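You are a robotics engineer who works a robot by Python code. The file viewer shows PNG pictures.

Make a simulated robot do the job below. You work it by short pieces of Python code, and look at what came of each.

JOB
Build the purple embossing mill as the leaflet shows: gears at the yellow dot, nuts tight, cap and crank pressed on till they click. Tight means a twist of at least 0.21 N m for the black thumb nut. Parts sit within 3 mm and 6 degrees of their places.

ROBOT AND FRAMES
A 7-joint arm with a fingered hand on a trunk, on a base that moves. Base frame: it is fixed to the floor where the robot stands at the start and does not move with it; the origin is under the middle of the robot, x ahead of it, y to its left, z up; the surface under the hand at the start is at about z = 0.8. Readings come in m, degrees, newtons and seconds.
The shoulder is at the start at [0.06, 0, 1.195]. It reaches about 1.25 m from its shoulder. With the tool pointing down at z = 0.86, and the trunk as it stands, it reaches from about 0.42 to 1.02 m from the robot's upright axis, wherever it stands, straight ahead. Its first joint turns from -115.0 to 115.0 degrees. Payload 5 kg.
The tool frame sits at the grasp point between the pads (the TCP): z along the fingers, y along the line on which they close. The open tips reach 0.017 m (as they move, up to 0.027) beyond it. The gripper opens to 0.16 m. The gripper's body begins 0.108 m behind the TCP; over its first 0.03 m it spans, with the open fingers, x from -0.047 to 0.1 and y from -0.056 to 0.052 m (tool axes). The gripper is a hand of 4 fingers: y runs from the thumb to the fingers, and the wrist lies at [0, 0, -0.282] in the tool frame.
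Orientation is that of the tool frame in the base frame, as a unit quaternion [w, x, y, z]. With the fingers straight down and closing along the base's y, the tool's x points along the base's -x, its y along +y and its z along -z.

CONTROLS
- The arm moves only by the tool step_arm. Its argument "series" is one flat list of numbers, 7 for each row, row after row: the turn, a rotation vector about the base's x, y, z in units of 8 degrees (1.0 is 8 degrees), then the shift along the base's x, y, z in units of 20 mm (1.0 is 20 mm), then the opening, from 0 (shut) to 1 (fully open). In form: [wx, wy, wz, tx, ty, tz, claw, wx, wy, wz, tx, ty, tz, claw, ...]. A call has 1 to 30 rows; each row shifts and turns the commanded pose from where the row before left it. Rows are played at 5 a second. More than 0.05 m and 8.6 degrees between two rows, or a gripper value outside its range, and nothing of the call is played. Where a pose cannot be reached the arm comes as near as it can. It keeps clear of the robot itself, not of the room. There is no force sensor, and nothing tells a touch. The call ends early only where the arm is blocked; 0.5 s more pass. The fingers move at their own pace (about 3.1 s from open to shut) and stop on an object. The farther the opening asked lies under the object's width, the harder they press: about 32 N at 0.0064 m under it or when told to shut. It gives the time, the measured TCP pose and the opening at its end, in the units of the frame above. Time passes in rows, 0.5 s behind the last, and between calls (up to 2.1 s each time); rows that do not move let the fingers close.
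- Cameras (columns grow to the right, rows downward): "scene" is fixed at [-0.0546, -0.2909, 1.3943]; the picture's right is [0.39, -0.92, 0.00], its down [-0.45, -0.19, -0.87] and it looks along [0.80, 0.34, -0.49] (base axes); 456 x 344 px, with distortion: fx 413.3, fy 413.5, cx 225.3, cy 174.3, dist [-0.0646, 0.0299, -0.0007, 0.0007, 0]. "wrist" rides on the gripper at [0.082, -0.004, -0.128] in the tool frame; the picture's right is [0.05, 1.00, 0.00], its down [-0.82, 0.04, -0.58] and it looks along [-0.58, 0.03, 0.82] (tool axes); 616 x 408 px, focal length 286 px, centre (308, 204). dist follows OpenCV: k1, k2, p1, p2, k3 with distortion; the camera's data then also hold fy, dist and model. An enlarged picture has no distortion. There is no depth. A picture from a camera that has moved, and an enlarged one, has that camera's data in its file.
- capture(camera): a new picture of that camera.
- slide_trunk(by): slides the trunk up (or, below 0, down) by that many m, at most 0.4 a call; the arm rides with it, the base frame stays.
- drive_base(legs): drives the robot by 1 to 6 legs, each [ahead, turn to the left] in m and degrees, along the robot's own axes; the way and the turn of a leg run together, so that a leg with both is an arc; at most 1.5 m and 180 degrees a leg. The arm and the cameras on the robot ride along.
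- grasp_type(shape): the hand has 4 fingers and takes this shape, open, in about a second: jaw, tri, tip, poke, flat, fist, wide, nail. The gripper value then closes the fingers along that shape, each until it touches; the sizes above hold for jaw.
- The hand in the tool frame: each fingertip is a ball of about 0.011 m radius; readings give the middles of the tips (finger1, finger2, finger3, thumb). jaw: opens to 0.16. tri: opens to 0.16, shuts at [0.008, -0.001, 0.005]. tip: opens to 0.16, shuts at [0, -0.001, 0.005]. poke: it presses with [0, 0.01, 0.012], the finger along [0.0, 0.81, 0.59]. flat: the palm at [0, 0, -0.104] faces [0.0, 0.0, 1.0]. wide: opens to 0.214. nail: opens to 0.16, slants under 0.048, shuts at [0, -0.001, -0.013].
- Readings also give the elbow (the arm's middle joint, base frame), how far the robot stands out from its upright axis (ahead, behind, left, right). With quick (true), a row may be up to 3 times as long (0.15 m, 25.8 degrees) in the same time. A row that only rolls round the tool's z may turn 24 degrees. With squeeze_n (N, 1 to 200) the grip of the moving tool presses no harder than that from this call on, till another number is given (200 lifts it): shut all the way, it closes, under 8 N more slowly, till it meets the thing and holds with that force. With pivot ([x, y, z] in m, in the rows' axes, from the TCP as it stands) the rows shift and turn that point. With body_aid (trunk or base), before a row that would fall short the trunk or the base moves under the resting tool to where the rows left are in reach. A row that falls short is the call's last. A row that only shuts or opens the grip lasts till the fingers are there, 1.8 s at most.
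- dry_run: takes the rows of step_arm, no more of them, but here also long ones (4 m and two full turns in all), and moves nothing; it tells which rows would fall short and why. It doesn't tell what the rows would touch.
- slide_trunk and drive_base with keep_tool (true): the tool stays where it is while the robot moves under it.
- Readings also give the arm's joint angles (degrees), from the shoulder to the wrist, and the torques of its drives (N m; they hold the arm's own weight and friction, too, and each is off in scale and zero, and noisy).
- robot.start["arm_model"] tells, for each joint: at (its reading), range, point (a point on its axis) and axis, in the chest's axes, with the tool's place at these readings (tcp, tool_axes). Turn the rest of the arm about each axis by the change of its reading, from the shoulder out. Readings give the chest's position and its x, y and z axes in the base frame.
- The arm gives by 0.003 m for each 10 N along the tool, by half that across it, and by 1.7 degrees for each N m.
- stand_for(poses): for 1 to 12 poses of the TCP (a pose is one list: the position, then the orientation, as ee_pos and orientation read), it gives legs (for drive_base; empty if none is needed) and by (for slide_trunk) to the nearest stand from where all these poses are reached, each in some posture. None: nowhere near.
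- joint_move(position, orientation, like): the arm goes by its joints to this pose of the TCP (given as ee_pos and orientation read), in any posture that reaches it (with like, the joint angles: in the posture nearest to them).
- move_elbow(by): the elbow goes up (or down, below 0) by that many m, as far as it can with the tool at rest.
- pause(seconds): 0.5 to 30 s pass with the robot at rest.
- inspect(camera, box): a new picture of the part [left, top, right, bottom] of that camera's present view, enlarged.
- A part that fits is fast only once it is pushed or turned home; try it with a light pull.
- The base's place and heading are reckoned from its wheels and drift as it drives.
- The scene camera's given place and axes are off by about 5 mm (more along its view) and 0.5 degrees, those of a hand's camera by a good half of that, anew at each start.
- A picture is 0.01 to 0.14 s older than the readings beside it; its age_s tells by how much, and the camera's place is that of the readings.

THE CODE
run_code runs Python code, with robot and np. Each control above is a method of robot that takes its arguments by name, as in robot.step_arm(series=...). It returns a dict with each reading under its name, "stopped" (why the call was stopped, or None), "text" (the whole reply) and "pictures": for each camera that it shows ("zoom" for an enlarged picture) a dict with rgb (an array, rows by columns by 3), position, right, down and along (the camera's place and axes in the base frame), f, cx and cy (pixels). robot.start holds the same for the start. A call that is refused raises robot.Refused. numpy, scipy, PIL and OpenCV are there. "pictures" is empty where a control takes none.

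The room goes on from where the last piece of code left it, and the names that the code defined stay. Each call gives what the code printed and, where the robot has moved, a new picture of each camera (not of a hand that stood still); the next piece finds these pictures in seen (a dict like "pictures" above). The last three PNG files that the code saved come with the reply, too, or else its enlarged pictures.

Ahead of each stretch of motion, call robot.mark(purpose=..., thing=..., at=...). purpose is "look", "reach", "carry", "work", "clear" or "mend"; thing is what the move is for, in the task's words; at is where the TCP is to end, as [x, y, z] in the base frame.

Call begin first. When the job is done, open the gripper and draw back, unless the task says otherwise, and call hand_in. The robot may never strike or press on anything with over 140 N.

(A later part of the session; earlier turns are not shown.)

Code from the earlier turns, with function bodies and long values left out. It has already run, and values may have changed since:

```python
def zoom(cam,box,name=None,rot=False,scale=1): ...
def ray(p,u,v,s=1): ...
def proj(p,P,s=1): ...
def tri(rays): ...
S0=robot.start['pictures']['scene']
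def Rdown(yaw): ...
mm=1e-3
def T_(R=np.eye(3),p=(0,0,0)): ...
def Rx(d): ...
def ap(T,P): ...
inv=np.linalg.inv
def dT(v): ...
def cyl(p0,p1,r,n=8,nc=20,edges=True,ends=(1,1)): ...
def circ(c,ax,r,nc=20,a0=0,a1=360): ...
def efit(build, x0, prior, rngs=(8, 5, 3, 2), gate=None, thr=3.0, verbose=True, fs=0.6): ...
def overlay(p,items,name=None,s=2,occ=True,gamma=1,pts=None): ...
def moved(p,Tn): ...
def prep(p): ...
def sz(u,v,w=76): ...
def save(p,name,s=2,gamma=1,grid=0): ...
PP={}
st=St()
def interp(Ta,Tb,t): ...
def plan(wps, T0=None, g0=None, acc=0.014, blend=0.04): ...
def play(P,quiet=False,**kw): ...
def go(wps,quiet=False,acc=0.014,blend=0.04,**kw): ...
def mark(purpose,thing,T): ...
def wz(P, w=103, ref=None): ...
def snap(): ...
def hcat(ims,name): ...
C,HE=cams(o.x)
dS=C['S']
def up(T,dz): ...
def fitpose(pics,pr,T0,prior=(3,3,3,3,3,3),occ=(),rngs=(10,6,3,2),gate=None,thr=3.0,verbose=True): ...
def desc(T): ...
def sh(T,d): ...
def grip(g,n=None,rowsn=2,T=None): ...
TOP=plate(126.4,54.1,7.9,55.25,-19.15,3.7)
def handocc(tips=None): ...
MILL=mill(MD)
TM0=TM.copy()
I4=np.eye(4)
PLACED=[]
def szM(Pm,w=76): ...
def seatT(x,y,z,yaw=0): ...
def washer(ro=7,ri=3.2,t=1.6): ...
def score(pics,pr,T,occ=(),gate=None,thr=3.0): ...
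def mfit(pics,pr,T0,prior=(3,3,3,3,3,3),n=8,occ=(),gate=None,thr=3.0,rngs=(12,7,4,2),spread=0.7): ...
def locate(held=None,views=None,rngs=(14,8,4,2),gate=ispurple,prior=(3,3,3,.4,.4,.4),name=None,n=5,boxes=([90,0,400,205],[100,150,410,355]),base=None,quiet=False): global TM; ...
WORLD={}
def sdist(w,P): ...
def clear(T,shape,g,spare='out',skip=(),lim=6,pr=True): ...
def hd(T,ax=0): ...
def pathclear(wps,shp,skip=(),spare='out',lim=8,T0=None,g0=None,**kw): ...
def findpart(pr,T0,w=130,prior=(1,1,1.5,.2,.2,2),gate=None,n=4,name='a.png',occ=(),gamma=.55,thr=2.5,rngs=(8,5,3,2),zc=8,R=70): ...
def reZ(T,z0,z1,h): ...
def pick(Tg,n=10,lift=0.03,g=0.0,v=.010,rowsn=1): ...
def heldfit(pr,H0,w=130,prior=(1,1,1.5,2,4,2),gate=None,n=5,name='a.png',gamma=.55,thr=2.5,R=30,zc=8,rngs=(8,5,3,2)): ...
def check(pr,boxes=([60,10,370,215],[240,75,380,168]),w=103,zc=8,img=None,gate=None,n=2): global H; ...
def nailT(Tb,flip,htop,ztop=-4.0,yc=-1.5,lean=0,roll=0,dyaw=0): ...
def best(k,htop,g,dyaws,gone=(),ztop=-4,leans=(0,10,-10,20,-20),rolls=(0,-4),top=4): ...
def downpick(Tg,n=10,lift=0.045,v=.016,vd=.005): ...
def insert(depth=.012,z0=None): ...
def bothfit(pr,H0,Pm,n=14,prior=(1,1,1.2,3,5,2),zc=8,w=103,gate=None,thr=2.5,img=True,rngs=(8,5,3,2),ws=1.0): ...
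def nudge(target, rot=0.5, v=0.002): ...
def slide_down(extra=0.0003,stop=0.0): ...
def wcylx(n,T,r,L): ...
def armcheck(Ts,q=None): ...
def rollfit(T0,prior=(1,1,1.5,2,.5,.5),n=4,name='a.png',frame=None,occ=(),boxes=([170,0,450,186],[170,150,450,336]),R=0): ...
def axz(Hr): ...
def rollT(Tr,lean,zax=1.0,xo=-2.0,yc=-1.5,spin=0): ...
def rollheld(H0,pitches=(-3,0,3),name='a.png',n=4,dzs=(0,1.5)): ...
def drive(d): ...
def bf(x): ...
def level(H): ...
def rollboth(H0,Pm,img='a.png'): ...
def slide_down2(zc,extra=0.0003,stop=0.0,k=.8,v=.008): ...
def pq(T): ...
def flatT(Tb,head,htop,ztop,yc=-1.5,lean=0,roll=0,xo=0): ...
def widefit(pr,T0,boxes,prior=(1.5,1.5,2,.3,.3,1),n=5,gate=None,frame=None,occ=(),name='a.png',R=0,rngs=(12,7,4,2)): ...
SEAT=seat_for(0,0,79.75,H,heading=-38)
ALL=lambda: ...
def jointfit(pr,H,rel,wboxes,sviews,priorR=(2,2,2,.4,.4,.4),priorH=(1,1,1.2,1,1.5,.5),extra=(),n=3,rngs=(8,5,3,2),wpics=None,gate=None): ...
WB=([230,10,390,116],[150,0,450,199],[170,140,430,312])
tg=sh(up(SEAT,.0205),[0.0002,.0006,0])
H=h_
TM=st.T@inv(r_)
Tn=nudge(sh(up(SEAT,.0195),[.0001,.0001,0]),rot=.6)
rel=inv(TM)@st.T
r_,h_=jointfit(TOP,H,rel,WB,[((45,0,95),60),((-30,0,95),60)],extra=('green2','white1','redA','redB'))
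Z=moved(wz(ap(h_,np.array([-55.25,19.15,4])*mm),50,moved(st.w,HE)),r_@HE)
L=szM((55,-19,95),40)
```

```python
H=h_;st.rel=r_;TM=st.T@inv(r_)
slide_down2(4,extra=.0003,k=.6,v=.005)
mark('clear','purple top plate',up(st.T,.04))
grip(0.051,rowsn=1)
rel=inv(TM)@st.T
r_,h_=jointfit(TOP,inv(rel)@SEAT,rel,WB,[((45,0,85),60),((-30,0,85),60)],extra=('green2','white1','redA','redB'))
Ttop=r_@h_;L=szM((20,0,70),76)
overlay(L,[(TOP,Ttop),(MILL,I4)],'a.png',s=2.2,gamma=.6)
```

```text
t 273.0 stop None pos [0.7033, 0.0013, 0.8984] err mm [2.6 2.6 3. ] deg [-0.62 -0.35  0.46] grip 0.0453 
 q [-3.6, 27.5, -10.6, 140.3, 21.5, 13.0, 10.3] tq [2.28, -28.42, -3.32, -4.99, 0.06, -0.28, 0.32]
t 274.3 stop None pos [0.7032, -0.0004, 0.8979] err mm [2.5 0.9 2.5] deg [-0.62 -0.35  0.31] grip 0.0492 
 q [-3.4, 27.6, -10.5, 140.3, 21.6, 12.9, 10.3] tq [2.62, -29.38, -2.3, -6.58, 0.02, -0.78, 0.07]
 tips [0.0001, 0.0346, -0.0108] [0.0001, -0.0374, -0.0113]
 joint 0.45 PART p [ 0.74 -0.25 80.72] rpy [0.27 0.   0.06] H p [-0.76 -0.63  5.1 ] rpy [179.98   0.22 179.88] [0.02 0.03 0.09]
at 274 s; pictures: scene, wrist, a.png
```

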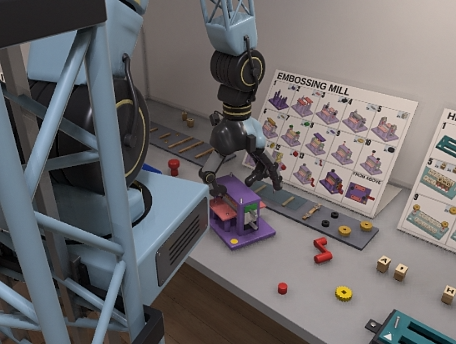

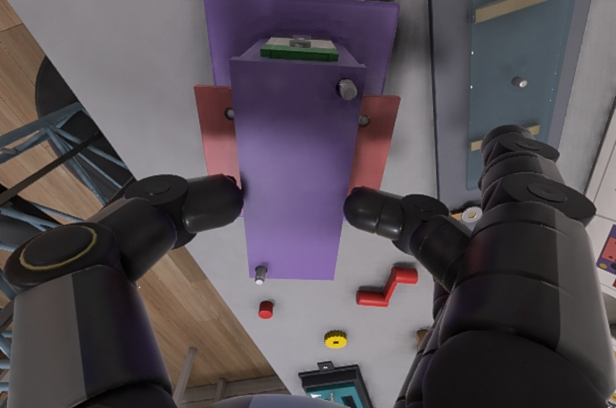

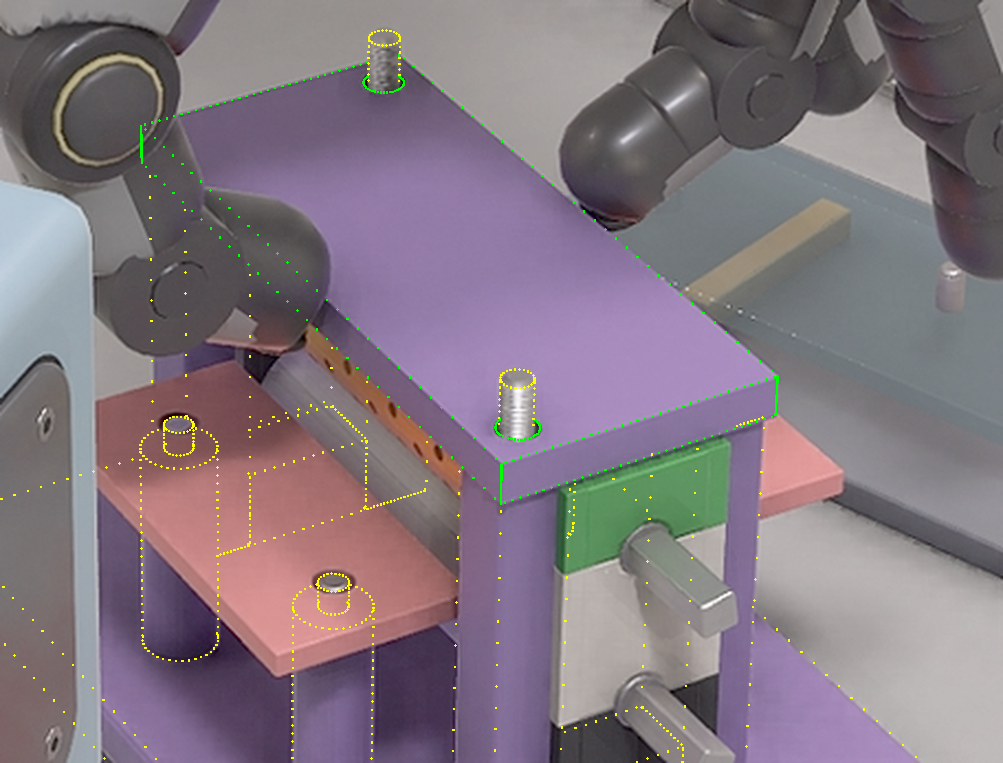

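```python
PLACED.append(('top',TOP,seatT(0.6,-0.1,80.3,0)))
WORLD['topin']=('b',TM0@seatT(0,0,80.3,0),np.array([.0632,.0271,.004]))
print(sdist(WORLD['topin'],np.array([ap(TM0,[0,0,.095])])), WORLD['stickW'],WORLD['mat'])
for k in ('wash1','wash2'):
  Tb=sh(PP[k],[-.001,-.002,0]);Tb[2,3]=.8045
  for head in (-110,-90,-70,-50,-35,-19,0,20):
    T=flatT(Tb,head,0,2);print(k,head,[c for c in clear(T,'nail',16,'out',lim=8,pr=False) if c[1]!='mat' or c[2]=='spare'],[c for c in clear(T,'nail',5,'both',lim=3,pr=False) if c[2]=='spare'])
```

```text
[0.0067] ('b', array([[ 0.9395,  0.3425,  0.    ,  1.067 ],
       [-0.3425,  0.9395, -0.    ,  0.4052],
       [-0.    ,  0.    ,  1.    ,  0.8045],
       [ 0.    ,  0.    ,  0.    ,  1.    ]]), array([0.0255, 0.004 , 0.0032])) ('b', array([[ 0.309 , -0.9511,  0.    ,  1.0689],
       [ 0.9511,  0.309 ,  0.    ,  0.4242],
       [ 0.    ,  0.    ,  1.    ,  0.7995],
       [ 0.    ,  0.    ,  0.    ,  1.    ]]), array([0.29  , 0.061 , 0.0025]))
wash1 -110 [(-1.3, 'stickW', 'thumb'), (6.3, 'stick1', 'finger')] [(-13.0, 'mat', 'spare'), (-12.2, 'stick2', 'spare'), (-6.5, 'table', 'spare')]
wash1 -90 [(-0.3, 'stick2', 'spare'), (0.1, 'stickW', 'thumb'), (6.8, 'stick1', 'finger')] [(-13.0, 'mat', 'spare'), (-12.2, 'stick2', 'spare'), (-6.5, 'table', 'spare')]
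wash1 -70 [(5.6, 'stick2', 'spare'), (5.9, 'stickW', 'thumb')] [(-13.0, 'mat', 'spare'), (-10.1, 'stick2', 'spare'), (-6.5, 'table', 'spare'), (-5.0, 'stick1', 'spare')]
wash1 -50 [(6.3, 'stick2', 'spare')] [(-13.0, 'mat', 'spare'), (-6.5, 'table', 'spare'), (0.7, 'stick2', 'spare')]
wash1 -35 [] [(-9.0, 'mat', 'spare'), (-6.5, 'table', 'spare'), (-5.2, 'stick1', 'spare')]
wash1 -19 [] [(-6.5, 'table', 'spare')]
wash1 0 [] [(-9.7, 'mat', 'spare'), (-6.5, 'table', 'spare')]
wash1 20 [(5.3, 'stickW', 'finger')] [(-13.0, 'mat', 'spare'), (-6.5, 'table', 'spare')]
wash2 -110 [(1.8, 'stick2', 'spare'), (5.1, 'stickW', 'thumb')] [(-13.0, 'mat', 'spare'), (-11.3, 'stick2', 'spare'), (-6.5, 'table', 'spare')]
wash2 -90 [(-0.2, 'stickW', 'thumb'), (3.8, 'stick2', 'spare')] [(-13.0, 'mat', 'spare'), (-11.3, 'stick2', 'spare'), (-6.5, 'table', 'spare')]
wash2 -70 [(-3.5, 'stickW', 'thumb'), (4.0, 'stL', 'spare')] [(-6.5, 'table', 'spare')]
wash2 -50 [(-2.9, 'stickW', 'thumb')] [(-6.5, 'table', 'spare')]
wash2 -35 [(-6.0, 'stL', 'spare'), (-0.0, 'stickW', 'thumb')] [(-6.5, 'table', 'spare'), (-6.0, 'stL', 'spare')]
wash2 -19 [(0.5, 'stF', 'spare'), (4.3, 'stickW', 'thumb')] [(-20.7, 'stF', 'spare'), (-6.5, 'table', 'spare')]
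wash2 0 [] [(-6.5, 'table', 'spare')]
wash2 20 [(-2.0, 'stF', 'spare')] [(-18.7, 'stF', 'spare'), (-6.5, 'table', 'spare')]
at 274 s; pictures: none, as the robot has not moved
```

```python
Tb=sh(PP['wash1'],[-.001,-.002,0]);Tb[2,3]=.805
Tg=flatT(Tb,-17,0,2,yc=-1)
T1=up(st.T,.030);Tm=T_(Rdown(-28),[.84,.16,.945]);Th=up(Tg,.015)
wps=[(T1,.051,.025),(Tm,.035,.046),(up(Tg,.07),.016,.046),(Th,.016,.02)]
pathclear(wps,'nail',blend=.03,lim=10)
mark('reach','brass washer',Tg)
go(wps,blend=.03,acc=.016);print(st.r['fingertips'])
WASH=washer(7.4,3.3,1.5)
Tb2=findpart(WASH,Tb,w=80,zc=1,R=110,prior=(1,1,1.5,.1,.1,.1))
```

```text
path clearance [(3.4, ('topin', 'finger'))]
t 278.2 stop None pos [1.0398, 0.3796, 0.824] err mm [ 3.6 -1.7  2. ] deg [-0.62 -0.32  0.58] grip 0.0159 
 q [-31.9, 61.7, -12.0, 73.8, 13.7, 45.8, 32.4] tq [0.78, -55.22, -5.13, -13.32, 0.09, -0.68, 0.11]
[[0.0298, 0.1248, -0.0146], [0.0, 0.0181, -0.012], [-0.0301, 0.1182, -0.0089], [0.0002, -0.0213, -0.014]]
 score 0.58 p [1034.05  381.49  805.08] rpy [-0.02  0.01 -0.  ]
at 278 s; pictures: scene, wrist, a.png
```

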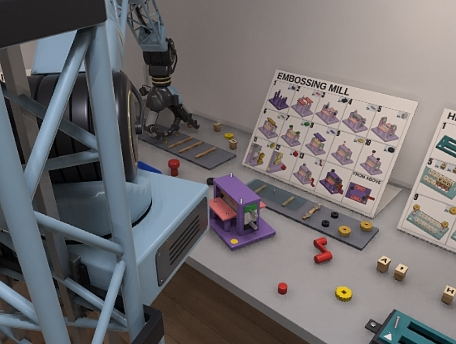

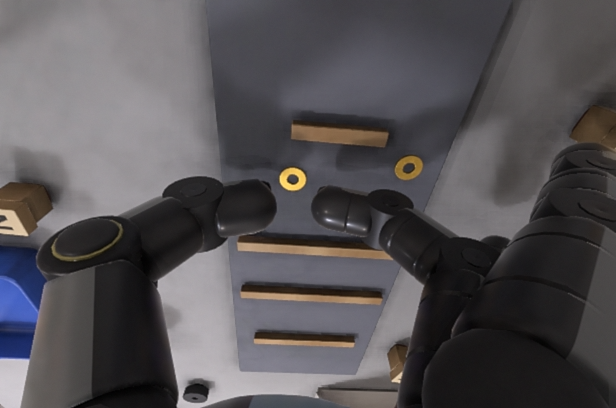

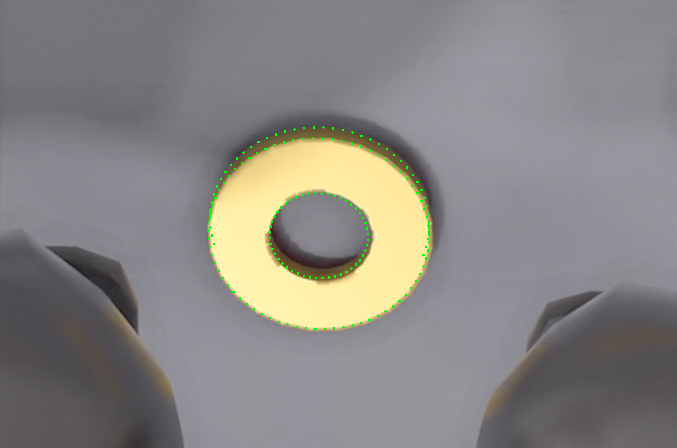

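```python
pw1=st.pw;Tc=st.T@HE;pw2a=moved(wz(np.array([1099,374,805])*mm,80,moved(st.w,Tc)),Tc)
Tb=T_(np.eye(3),Tb2[:3,3]);Tg=flatT(Tb,-17,0,2,yc=-1)
go([(up(Tg,.0035),.016,.006)])
Tb3=findpart(WASH,Tb,w=80,zc=1,R=40,prior=(1,1,1.5,.1,.1,.1));pw2=st.pw
def bf(x): 
    pr=washer(7.4+x[3],3.3+x[4],1.5+x[5]);T=Tb3@dT(np.r_[x[:3],0,0,0]);return [(p,pr,T,()) for p in (pw1,pw2)]
x,sd=efit(bf,np.zeros(6),(2,2,3,.5,.5,.5),rngs=(8,5,3,2));print(x.round(2),sd.round(2))
print(desc(inv(st.T)@Tb3))
```

```text
t 279.2 stop None pos [1.0368, 0.3817, 0.8113] err mm [1.8 0.5 0.7] deg [-0.71 -0.38  0.58] grip 0.016 
 q [-31.9, 62.5, -11.8, 73.8, 13.8, 44.9, 32.4] tq [1.46, -55.49, -4.38, -13.04, 0.1, -0.59, 0.03]
 score 0.48 p [1034.66  382.11  806.81] rpy [ 0.02 -0.01 -0.  ]
n [54, 52] med|r| 0.56 inl 0.67
[ 0.65  2.41  3.85 -0.28  0.08 -0.01] [0.11 0.33 0.57 0.04 0.02 0.06]
p [ 0.77 -0.59  3.77] rpy [-179.98    0.01   73.  ]
at 279 s; pictures: scene, wrist, a.png
```

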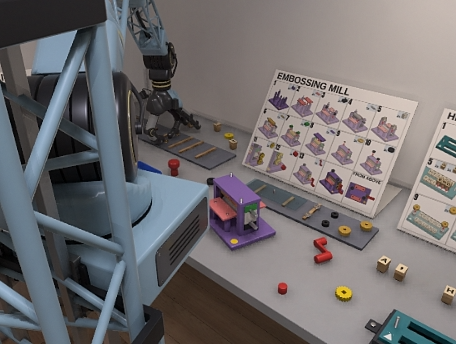

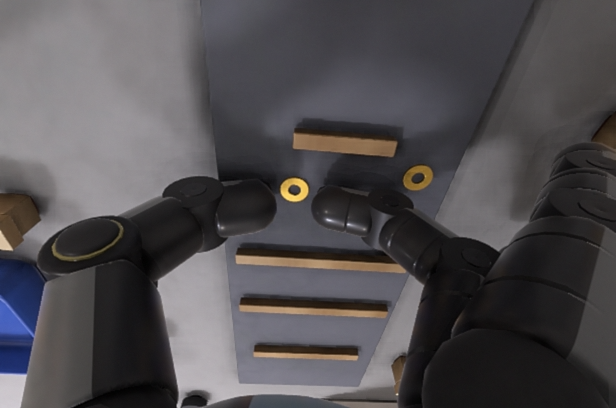

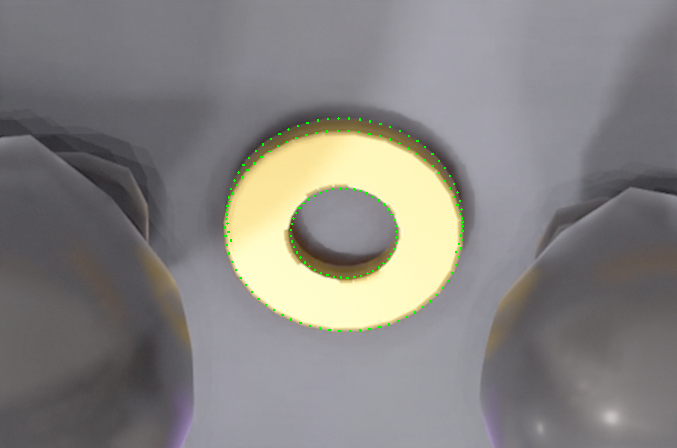

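```python
Tg=up(st.T,-.0036)
play(plan([(Tg,.016,.003)])+[(Tg,.016),(Tg,0),(Tg,0)],squeeze_n=5);print(st.r['fingertips'])
if st.r['grip_width']>0.002:
    go([(up(Tg,.03),0,.008)],acc=.006);print(st.r['fingertips'])
H=heldfit(WASH,T_(Rx(180),[0,-.001,.0025]),w=70,zc=1,R=50,prior=(1,1,1.5,4,4,.1))
```

```text
t 281.4 stop None pos [1.0379, 0.3811, 0.8097] err mm [ 2.9 -0.1  2.7] deg [-0.71 -0.38  0.58] grip 0.0004 
 q [-31.9, 62.7, -11.7, 73.8, 13.8, 44.8, 32.4] tq [1.65, -55.08, -4.89, -13.8, -0.04, -0.36, 0.0]
[[0.0294, 0.1181, -0.0092], [-0.0007, 0.007, -0.0125], [-0.0299, 0.1178, -0.0096], [0.0003, -0.0119, -0.0141]]
code63:15: RuntimeWarning: Mean of empty slice.
  c=W.mean(0);A=np.array([p['right'],p['down']]) if axes is None else np.array(axes,float)
numpy/_core/_methods.py:136: RuntimeWarning: invalid value encountered in divide
  ret = um.true_divide(
numpy/linalg/_linalg.py:2431: RuntimeWarning: invalid value encountered in det
  r = _umath_linalg.det(a, signature=signature)
Traceback (most recent call last):
  File "code171", line 5, in <module>
    H=heldfit(WASH,T_(Rx(180),[0,-.001,.0025]),w=70,zc=1,R=50,prior=(1,1,1.5,4,4,.1))
  File "code71", line 8, in heldfit
    T=mfit([pw],pr,T,prior,n=n,occ=oc,gate=gate,thr=thr,rngs=rngs)
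  File "code47", line 14, in mfit
    T=fitpose(pics,pr,best[1],prior,occ,(3,2),gate,thr,verbose=False);print(' score %.2f'%score(pics,pr,T,occ,gate,thr),desc(T));return T
                                                                                                                        ~~~~^^^
  File "code27", line 7, in desc
    def desc(T): return 'p %s rpy %s'%((T[:3,3]*1000).round(2),Rot.from_matrix(T[:3,:3]).as_euler('xyz',degrees=True).round(2))
                                                               ~~~~~~~~~~~~~~~^^^^^^^^^^
numpy.linalg.LinAlgError: SVD did not converge
at 281 s; pictures: scene, wrist, 790_zoom.png
```

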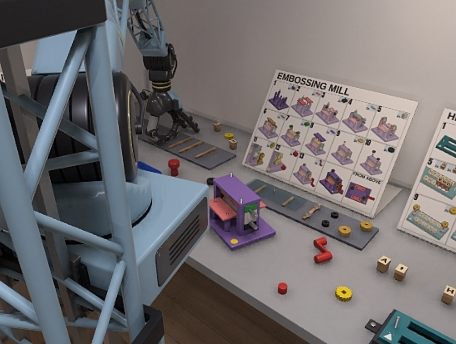

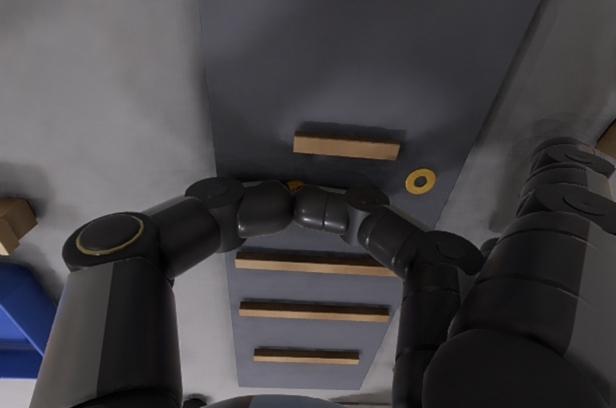

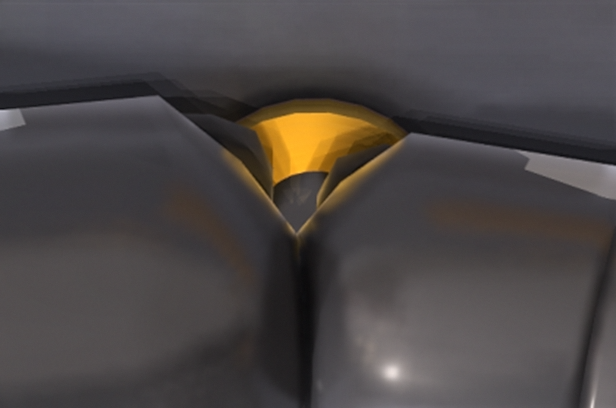

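```python
mark('mend','brass washer',up(Tg,-.0025))
Tg=up(st.T,-.0025)
play([(st.T,.016),(up(Tg,.001),.016),(Tg,.016)]);print(st.r['fingertips'])
Tb3=findpart(WASH,T_(np.eye(3),Tb3[:3,3]),w=80,zc=1,R=40,prior=(1,1,1.5,.1,.1,.1));print(desc(inv(st.T)@Tb3))
```

```text
t 282.9 stop None pos [1.037, 0.3828, 0.8087] err mm [2.  1.6 4.2] deg [-0.71 -0.38  0.58] grip 0.0157 
 q [-31.9, 62.9, -11.7, 73.6, 13.8, 44.7, 32.4] tq [1.24, -53.76, -4.67, -13.48, 0.09, -0.46, 0.17]
[[0.0304, 0.1253, -0.0157], [0.0004, 0.0176, -0.0123], [-0.0304, 0.1241, -0.0161], [0.0005, -0.0214, -0.014]]
 score 0.57 p [1035.05  382.48  807.31] rpy [ 0.03  0.11 -0.01]
p [ 1.23 -0.33 -2.83] rpy [-179.97   -0.11   73.01]
at 283 s; pictures: scene, wrist, a.png
```

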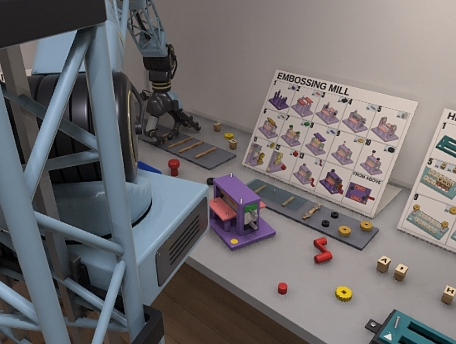

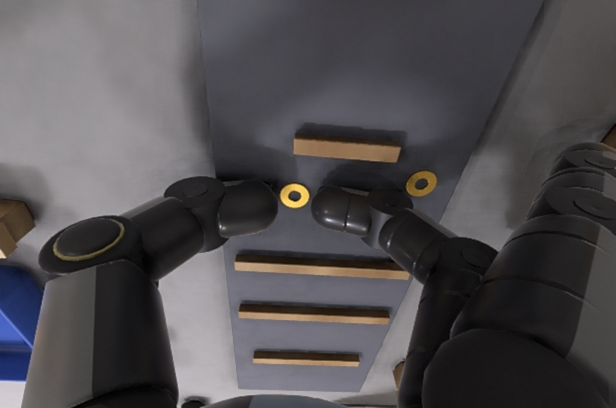

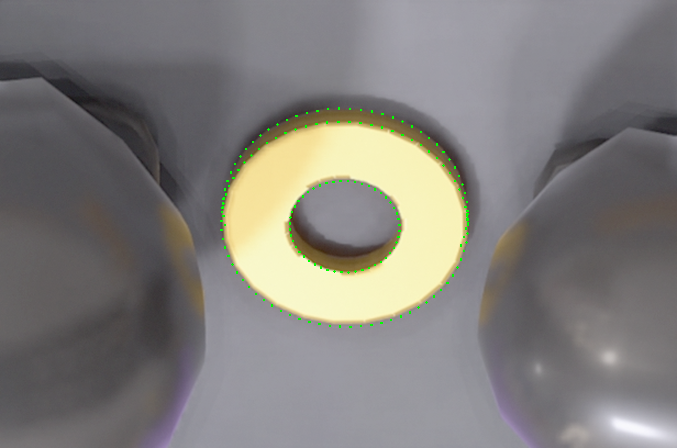

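```python
pw3=st.pw
for p in (pw1,pw2,pw3): print(p['cx'],p['cy'],p['f'])
for p,pts in ((pw1,((20,230),(620,283))),(pw2,((30,135),(632,187))),(pw3,((40,78),(630,127)))):
    print([((u/1.1-p['cx'])/p['f']*140).round(2) if False else (round((u/1.1-p['cx'])/p['f']*140,2),round((v/1.1-p['cy'])/p['f']*140,2)) for u,v in pts])
wt=moved(st.w,HE)
Za=moved(wz(np.array([4,-13,2])*mm,40,wt),HE);Zb=moved(wz(np.array([4,12,2])*mm,40,wt),HE)
hcat([overlay(Z,[],s=1,gamma=.45) for Z in (Za,Zb)],'a.png')
L=sz(*proj(moved(S0,dS),np.array([1.036,.382,.808]))[0],w=36);save(L,'b.png',s=2,gamma=.5)
```

```text
408.1 404.2 2203.6
415.8 319.5 2203.6
415.8 265.6 2203.6
[(-24.77, -12.4), (9.88, -9.33)]
[(-24.68, -12.5), (10.09, -9.5)]
[(-24.11, -12.37), (9.97, -9.54)]
at 283 s; pictures: a.png, b.png
```

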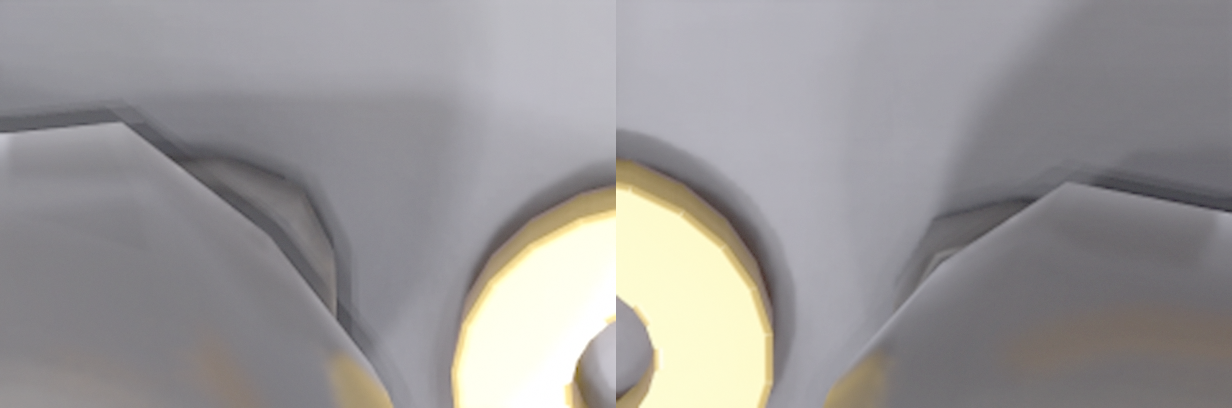

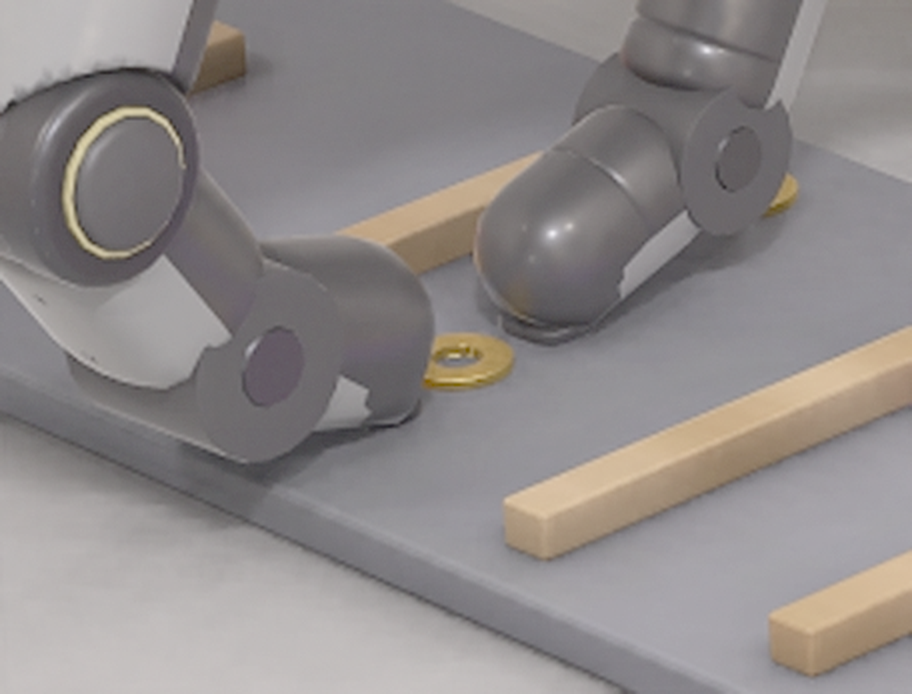

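```python
Tg=up(st.T,-.0007)
play([(Tg,.016),(Tg,.016),(Tg,0),(Tg,0)],squeeze_n=5);print(st.r['fingertips'])
if st.r['grip_width']>0.002:
    mark('carry','brass washer',[.65,-.03,.90])
    go([(up(Tg,.03),0,.008)],acc=.006);print(st.r['fingertips'])
snap();Z=wz(np.array([0,0,2])*mm,60,moved(st.w,HE));save(Z,'a.png',s=1.3,gamma=.6)
L=sz(*proj(moved(S0,dS),st.T[:3,3])[0],w=36);save(L,'b.png',s=2,gamma=.5)
```

```text
t 284.3 stop None pos [1.0373, 0.3829, 0.8083] err mm [2.3 1.7 4.5] deg [-0.71 -0.38  0.58] grip 0.007 
 q [-31.8, 63.0, -11.7, 73.5, 13.8, 44.7, 32.4] tq [1.1, -52.6, -4.29, -11.48, 0.06, -0.22, 0.18]
[[0.0296, 0.1197, -0.0106], [0.0005, 0.0131, -0.0117], [-0.0298, 0.1189, -0.0101], [0.0002, -0.0166, -0.0139]]
t 285.7 stop None pos [1.0379, 0.384, 0.8363] err mm [2.9 2.8 2.5] deg [-0.64 -0.48  0.58] grip 0.0057 
 q [-32.1, 60.5, -12.0, 74.3, 13.5, 46.3, 32.6] tq [1.28, -54.12, -4.56, -12.83, -0.03, -0.44, 0.27]
[[0.0315, 0.1011, 0.0016], [0.0005, 0.0131, -0.0117], [-0.03, 0.1004, 0.0026], [0.0005, -0.0167, -0.0139]]
at 286 s; pictures: scene, wrist, a.png, b.png
```

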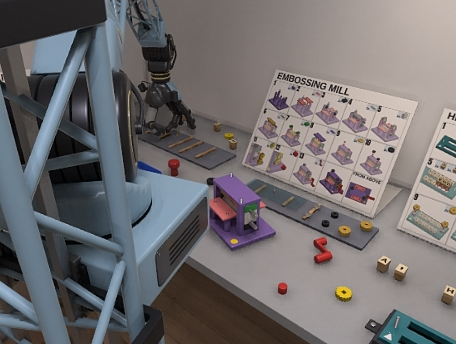

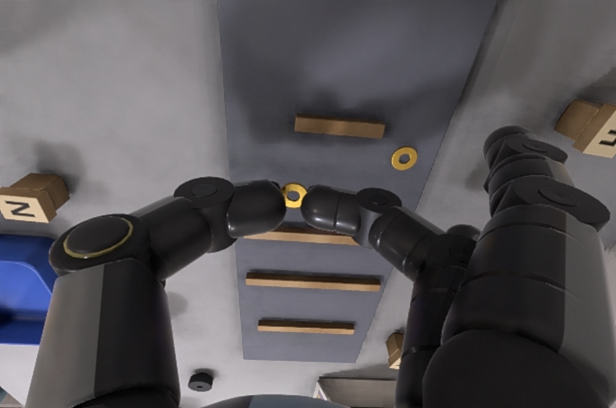

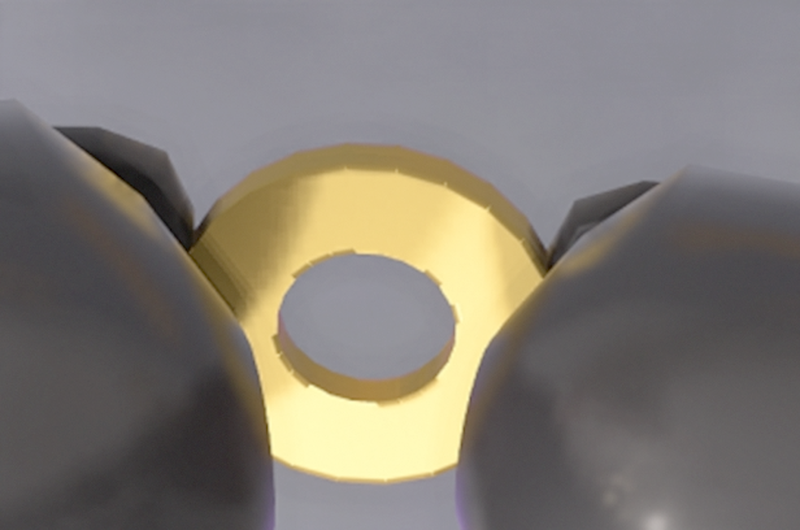

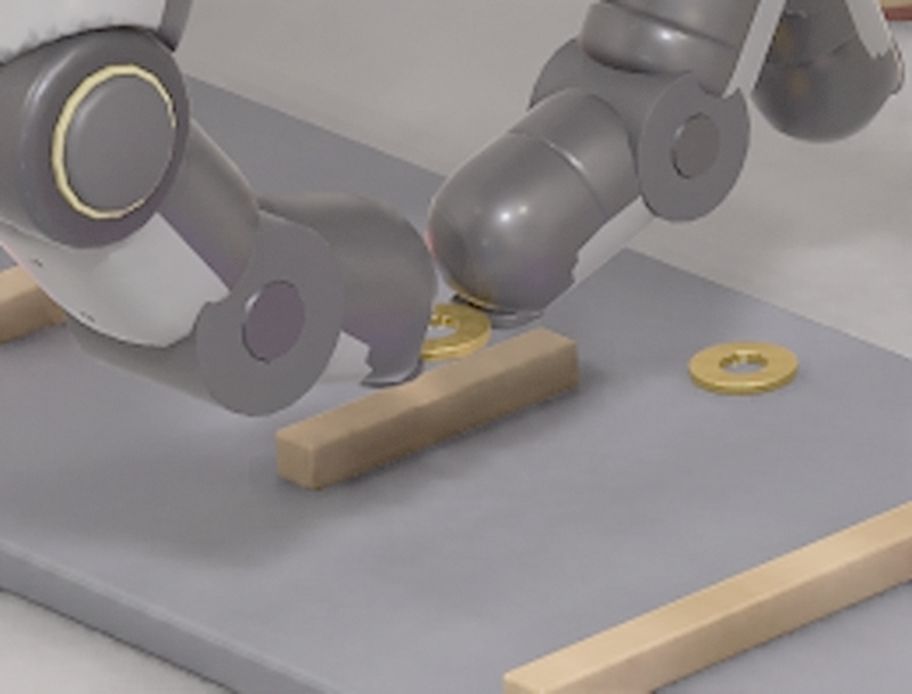

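```python
pw=moved(wz(np.array([0,0,2])*mm,70,moved(st.w,HE)),HE);H0=T_(Rx(180),[-.001,-.0005,.0025])
def bf(x): return [(pw,washer(7.7+x[5],3.45+x[6],1.6+x[7]),H0@dT(np.r_[x[:5],0]),())]
x,sd=efit(bf,np.zeros(8),(2,2,.01,4,4,.5,.5,.3),rngs=(25,12,6,3,2));print(x.round(2))
WASH=washer(7.7+x[5],3.45+x[6],1.6+x[7]);H=H0@dT(np.r_[x[:5],0]);overlay(pw,[(WASH,H)],'b.png',s=1,gamma=.6);print(desc(H))
PR=WASH;ZT=88.2
def flat_tool(Pmm,head,H):  # upright tool pose that puts the part's origin at this mill point
    R=Rdown(head);return T_(R,ap(TM,np.array(Pmm)*mm)-R@H[:3,3])
TM=sh(TM0,[-.001,.001,.0003]);SP=np.array([-55.26,19.24,0])
Th=flat_tool(SP+[0,0,104],-60,H);Ta=up(Th,.018);T1=interp(st.T,Ta,.25);T1[2,3]=Ta[2,3]-.004
wps=[(T1,0,.035),(Ta,0,.04),(Th,0,.010)]
pathclear(wps,'nail',spare='both',blend=.025,g0=.006,lim=12)
mark('carry','brass washer',up(Th,-.012))
go(wps,blend=.025,acc=.01)
```

```text
n [24] med|r| 0.28 inl 1.00
[-1.66  0.57  0.   -0.94  2.4   0.17  0.   -1.5 ]
p [-2.66 -1.07  2.5 ] rpy [179.06  -2.4    0.02]
path clearance [(11.6, ('stud-1', 'finger'))]
t 289.5 stop None pos [0.7552, 0.0331, 0.9193] err mm [2.1 0.2 2.3] deg [-0.75  0.15  0.63] grip 0.0059 
 q [-17.5, 28.4, -20.9, 133.4, 25.3, 21.7, 34.0] tq [1.12, -31.85, -4.02, -7.41, 0.0, -0.46, 0.27]
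at 289 s; pictures: scene, wrist, b.png
```

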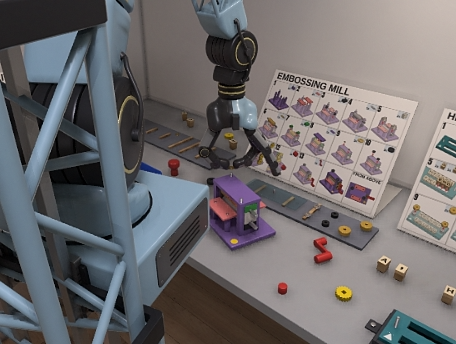

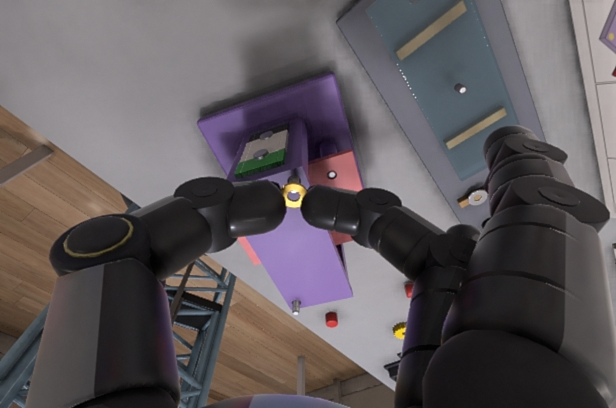

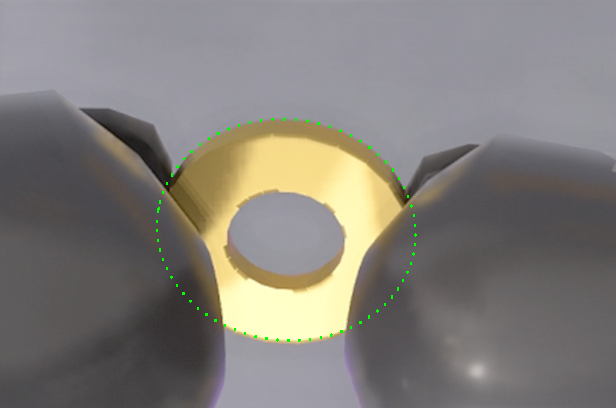

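```python
WASH=[cyl((0,0,0),(0,0,1.9),7.7,n=1,nc=28),circ((0,0,1.95),(0,0,1),3.55,20)];PR=WASH
snap();pw=moved(wz(np.array([0,0,2])*mm,70,moved(st.w,HE)),HE)
o,d=ray(pw,286,241);c=o+d*(.0006-o[2])/d[2];H0=T_(Rx(180),c+[0,0,.0019]);print(desc(H0))
H=fitpose([pw],WASH,H0,(.5,.5,.01,3,3,.01),rngs=(5,3,2));print(desc(H))
rel=locate((PR,H),boxes=([180,50,400,195],[220,190,400,330]),name='b.png',n=5);print('PART',desc(rel@H))
L=szM(SP+[0,0,99],30)
hcat([overlay(moved(pw,rel@HE),[(WASH,rel@H),(MILL,I4)],s=1,gamma=.6),overlay(L,[(WASH,rel@H),(MILL,I4)],s=1.4,gamma=.6)],'a.png')
```

```text
p [-1.98 -1.07  2.5 ] rpy [180.   0.   0.]
n [37] med|r| 1.07 inl 0.41
 d [-0.06 -0.1  -0.   -0.52 -1.56  0.  ] sd [0.03 0.04 0.01 0.7  0.32 0.01]
p [-2.04 -0.97  2.5 ] rpy [179.48   1.56  -0.01]
 locate score 0.54 dev [ 0.51  0.22 -1.36] [-0.35  0.2  -0.87] sd [0.24 0.16 0.36]
PART p [-56.16  20.01 105.34] rpy [ -0.87  -1.76 158.45]
at 289 s; pictures: b.png, a.png
```

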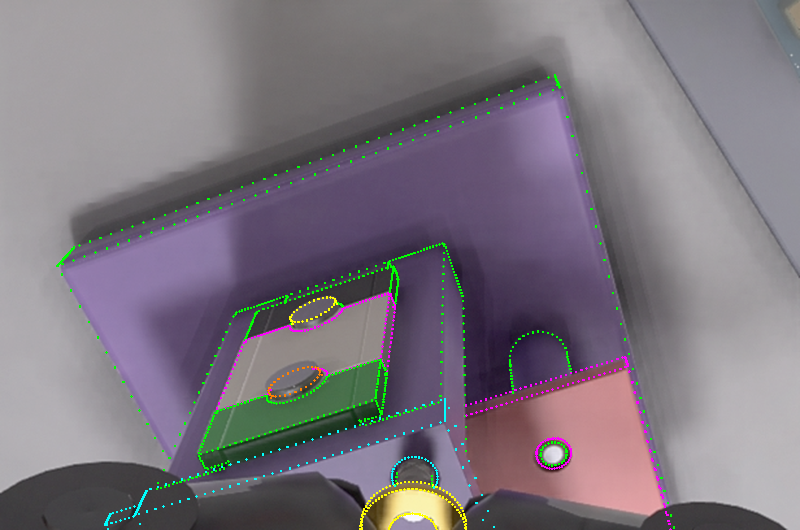

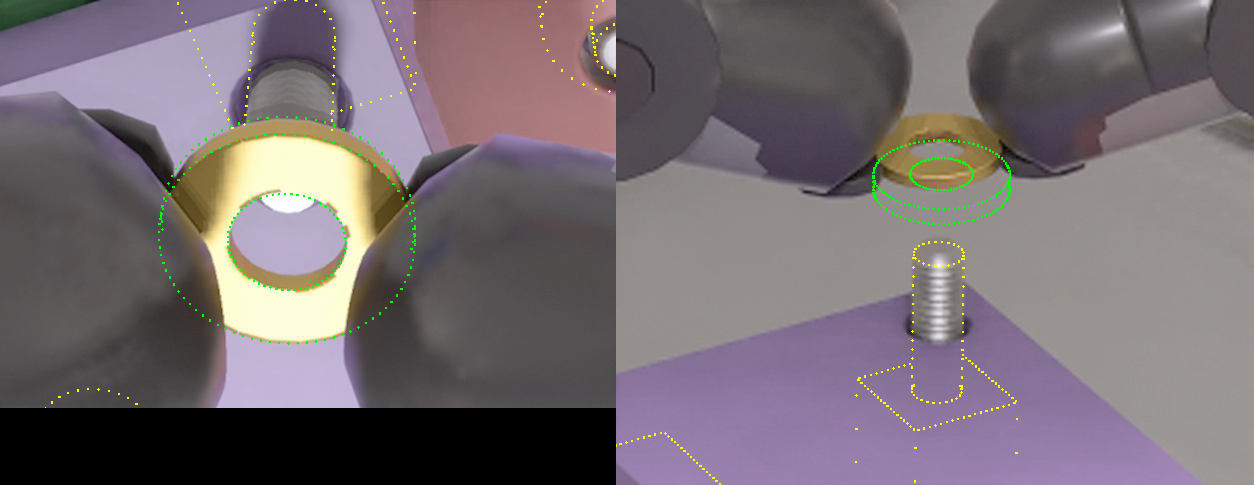

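```python
pwm=moved(pw,rel@HE)
P,e=tri([ray(pwm,286,241),ray(L,938-616,146,1.4)]);print(P*1000,e)
T0=rel@H;T0[:3,3]=P-[0,0,.0018]
mkW=lambda r,ri,t:[cyl((0,0,0),(0,0,t),r,n=1,nc=28),circ((0,0,t+.05),(0,0,1),ri,20)]
def bf(x): return [(p,mkW(7.4+x[5],3.45+x[6],1.8+x[7]),T0@dT(np.r_[x[:5],0]),()) for p in (pwm,L)]
x,sd=efit(bf,np.zeros(8),(1,1,1,3,3,.2,.2,.1),rngs=(6,3,2));print(x.round(2))
WASH=mkW(7.4+x[5],3.45+x[6],1.8+x[7]);PR=WASH;Tw=T0@dT(np.r_[x[:5],0]);H=inv(rel)@Tw;print('PART',desc(Tw),'H',desc(H))
hcat([overlay(pwm,[(WASH,rel@H),(MILL,I4)],s=1,gamma=.6),overlay(L,[(WASH,rel@H),(MILL,I4)],s=1.4,gamma=.6)],'a.png')
print(proj(pwm,(SP+[0,0,97.6])*mm))
```

```text
[-57.9472  20.5498 109.9505] [0.08, 0.08]
n [42, 58] med|r| 0.82 inl 0.67
[ 0.03 -0.23  0.06 -1.55  0.77 -0.06  0.05 -0.04]
PART p [-57.89  20.77 108.22] rpy [ -2.42  -0.99 158.43] H p [-0.14 -0.88 -0.37] rpy [177.93   0.79   0.01]
[[286.1413 172.2786]]
at 289 s; pictures: a.png
```

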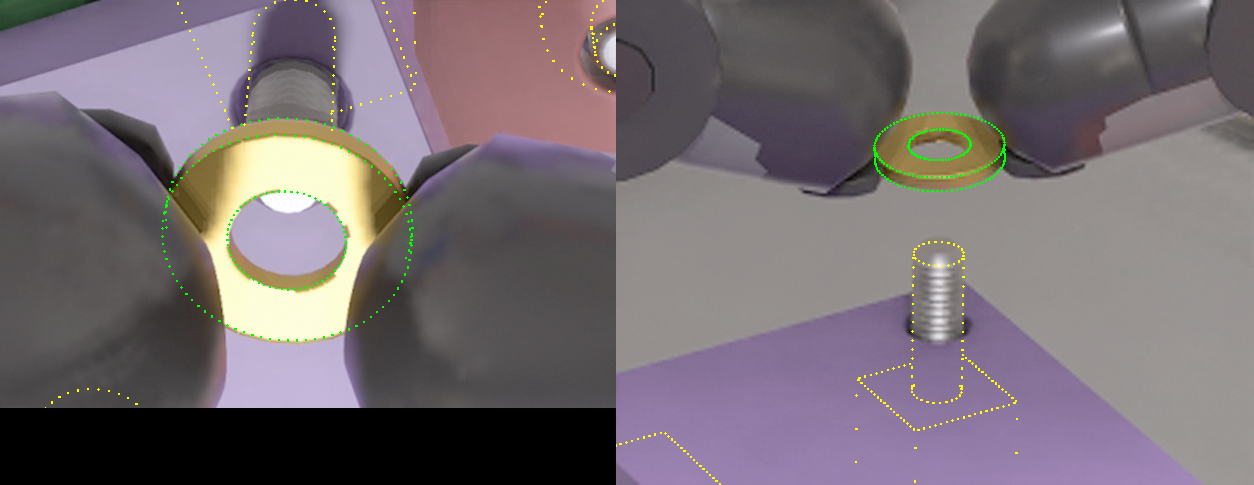

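```python
Ps,e=tri([ray(pwm,288,186),ray(L,938-616,257,1.4)]);print(Ps*1000,e)
Pb,e=tri([ray(pwm,291,108),ray(L,938-616,326,1.4)]);print(Pb*1000,e)
tgt=np.r_[(Ps[:2]+Pb[:2])/2,Ps[2]+.0022];d=tgt-Tw[:3,3];print(d*1000)
def moveM(d,v=.003,via=None):
    Tn=sh(st.T,TM0[:3,:3]@d);go(([(sh(Tn,[0,0,via]),None,v)] if via else [])+[(Tn,None,v)],blend=.001);return Tn
moveM(d,via=.003)
def washlook(SP,z=98):
    global pwm,L,rel,Tw
    rel=locate((PR,H),boxes=([180,50,400,195],[220,190,400,330]),n=3)
    pwm=moved(wz(np.array([3,0,2])*mm,70,moved(st.w,HE)),rel@HE);L=szM(SP+[0,0,z],30)
    Tw=mfit([pwm,L],WASH,rel@H,(1,1,1.5,3,3,.01),n=5,thr=2.5,rngs=(10,6,3,2))
    hcat([overlay(pwm,[(WASH,Tw),(MILL,I4)],s=1,gamma=.6),overlay(L,[(WASH,Tw),(MILL,I4)],s=1.4,gamma=.6)],'a.png')
    print('H',desc(inv(rel)@Tw))
washlook(SP)
```

```text
[-54.466   18.8581  97.7775] [0.21, 0.21]
[-54.7555  19.003   88.6126] [0.09, 0.09]
[ 3.2784 -1.8425 -8.2377]
t 290.5 stop None pos [0.7529, 0.0322, 0.9104] err mm [3.3 0.8 1.7] deg [-0.75  0.15  0.63] grip 0.0059 
 q [-16.5, 29.1, -19.8, 133.8, 26.1, 20.5, 33.2] tq [2.11, -31.95, -3.98, -8.1, 0.14, -0.45, 0.16]
 locate score 0.53 dev [ 0.78 -1.33 -0.  ] [0.02 0.02 0.01] sd [0.23 0.17 0.37]
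 score 0.42 p [-55.84  18.09 100.  ] rpy [ -1.76  -0.95 158.42]
H p [-0.11 -0.89 -0.41] rpy [178.58   0.73   0.01]
at 291 s; pictures: scene, wrist, a.png
```

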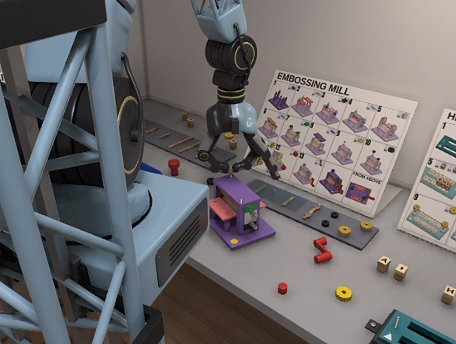

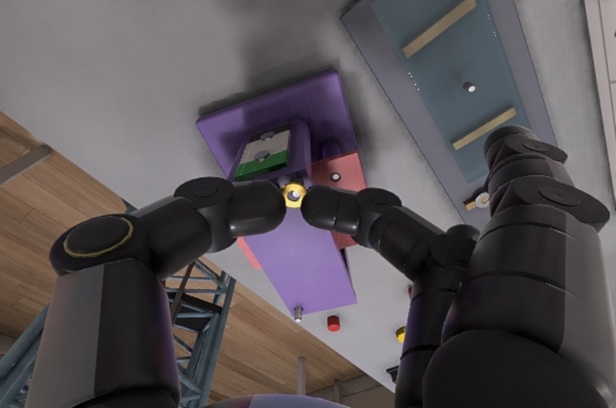

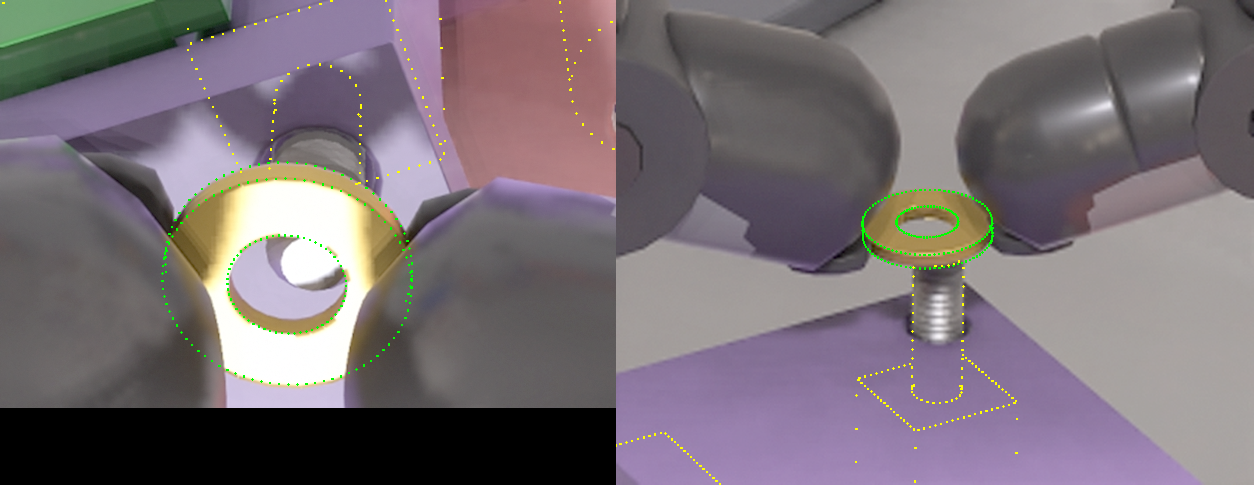

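```python
Ps,e=tri([ray(pwm,313,260),ray(szM(SP+[0,0,99],30),938-616,257,1.4)]);print(Ps*1000,e)
d=np.r_[Ps[:2]-Tw[:2,3],0];print(d*1000)
Tn=sh(st.T,TM0[:3,:3]@d)
go([(up(Tn,-.0007),0,.002),(up(Tn,-.0065),0,.003)],blend=.0005)
washlook(SP,96)
```

```text
[-54.6355  18.9112  97.6802] [0.17, 0.17]
[1.2021 0.826  0.    ]
t 291.5 stop None pos [0.7537, 0.029, 0.9053] err mm [ 4.1 -1.   3.1] deg [-0.86  0.12  0.63] grip 0.006 
 q [-15.6, 29.8, -19.1, 133.8, 26.6, 19.7, 32.4] tq [1.75, -31.21, -4.14, -7.15, 0.1, -0.49, 0.16]
 locate score 0.58 dev [ 0.36  1.06 -0.55] [-0.13  0.03 -0.05] sd [0.22 0.17 0.37]
 score 0.28 p [-54.81  20.05  93.76] rpy [ -1.88  -1.12 158.48]
H p [ 0.07 -1.   -0.1 ] rpy [178.59   0.87   0.  ]
at 291 s; pictures: scene, wrist, a.png
```

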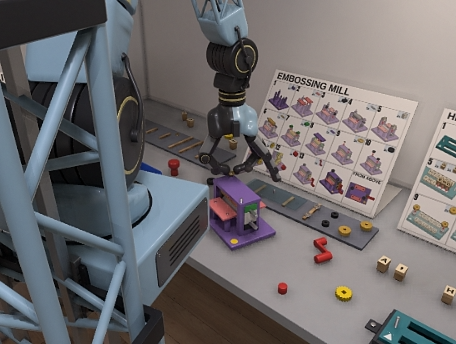

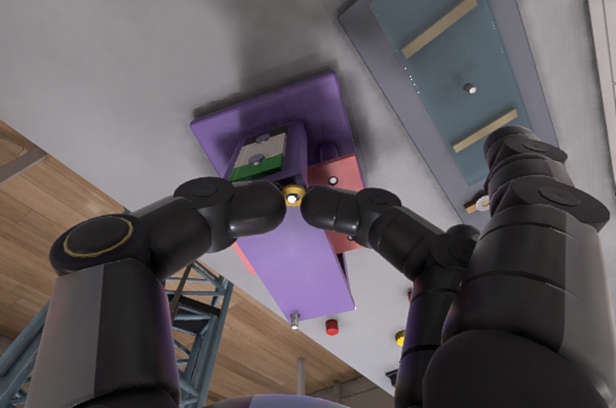

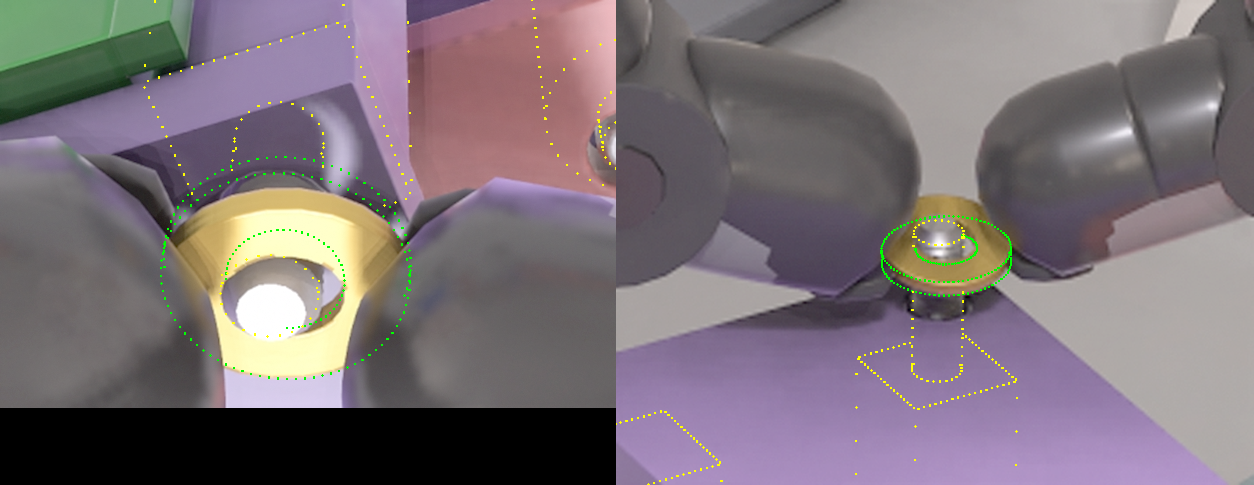

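```python
Tn=sh(st.T,TM0[:3,:3]@np.array([0.0002,-.0007,-.003]))
go([(Tn,0,.002)],quiet=True)
mark('clear','brass washer',up(st.T,.03))
grip(0.016,rowsn=1)
snap();L=szM(SP+[0,0,92],30);Z=wz(np.array([3,0,2])*mm,70,moved(st.w,HE))
hcat([overlay(Z,[],s=1,gamma=.6),overlay(L,[(WASH,seatT(-55,19,88.3))],s=1.4,gamma=.6)],'a.png')
```

```text
t 293.3 stop None pos [0.7513, 0.0293, 0.9011] err mm [ 2.4 -1.   1.9] deg [-0.75  0.15  0.63] grip 0.0154 
 q [-15.1, 30.2, -18.5, 133.9, 27.0, 19.2, 32.1] tq [0.7, -31.65, -3.48, -7.92, 0.02, -0.46, 0.18]
 tips [0.0003, 0.0173, -0.0118] [0.0003, -0.0215, -0.0132]
at 293 s; pictures: scene, wrist, a.png
```

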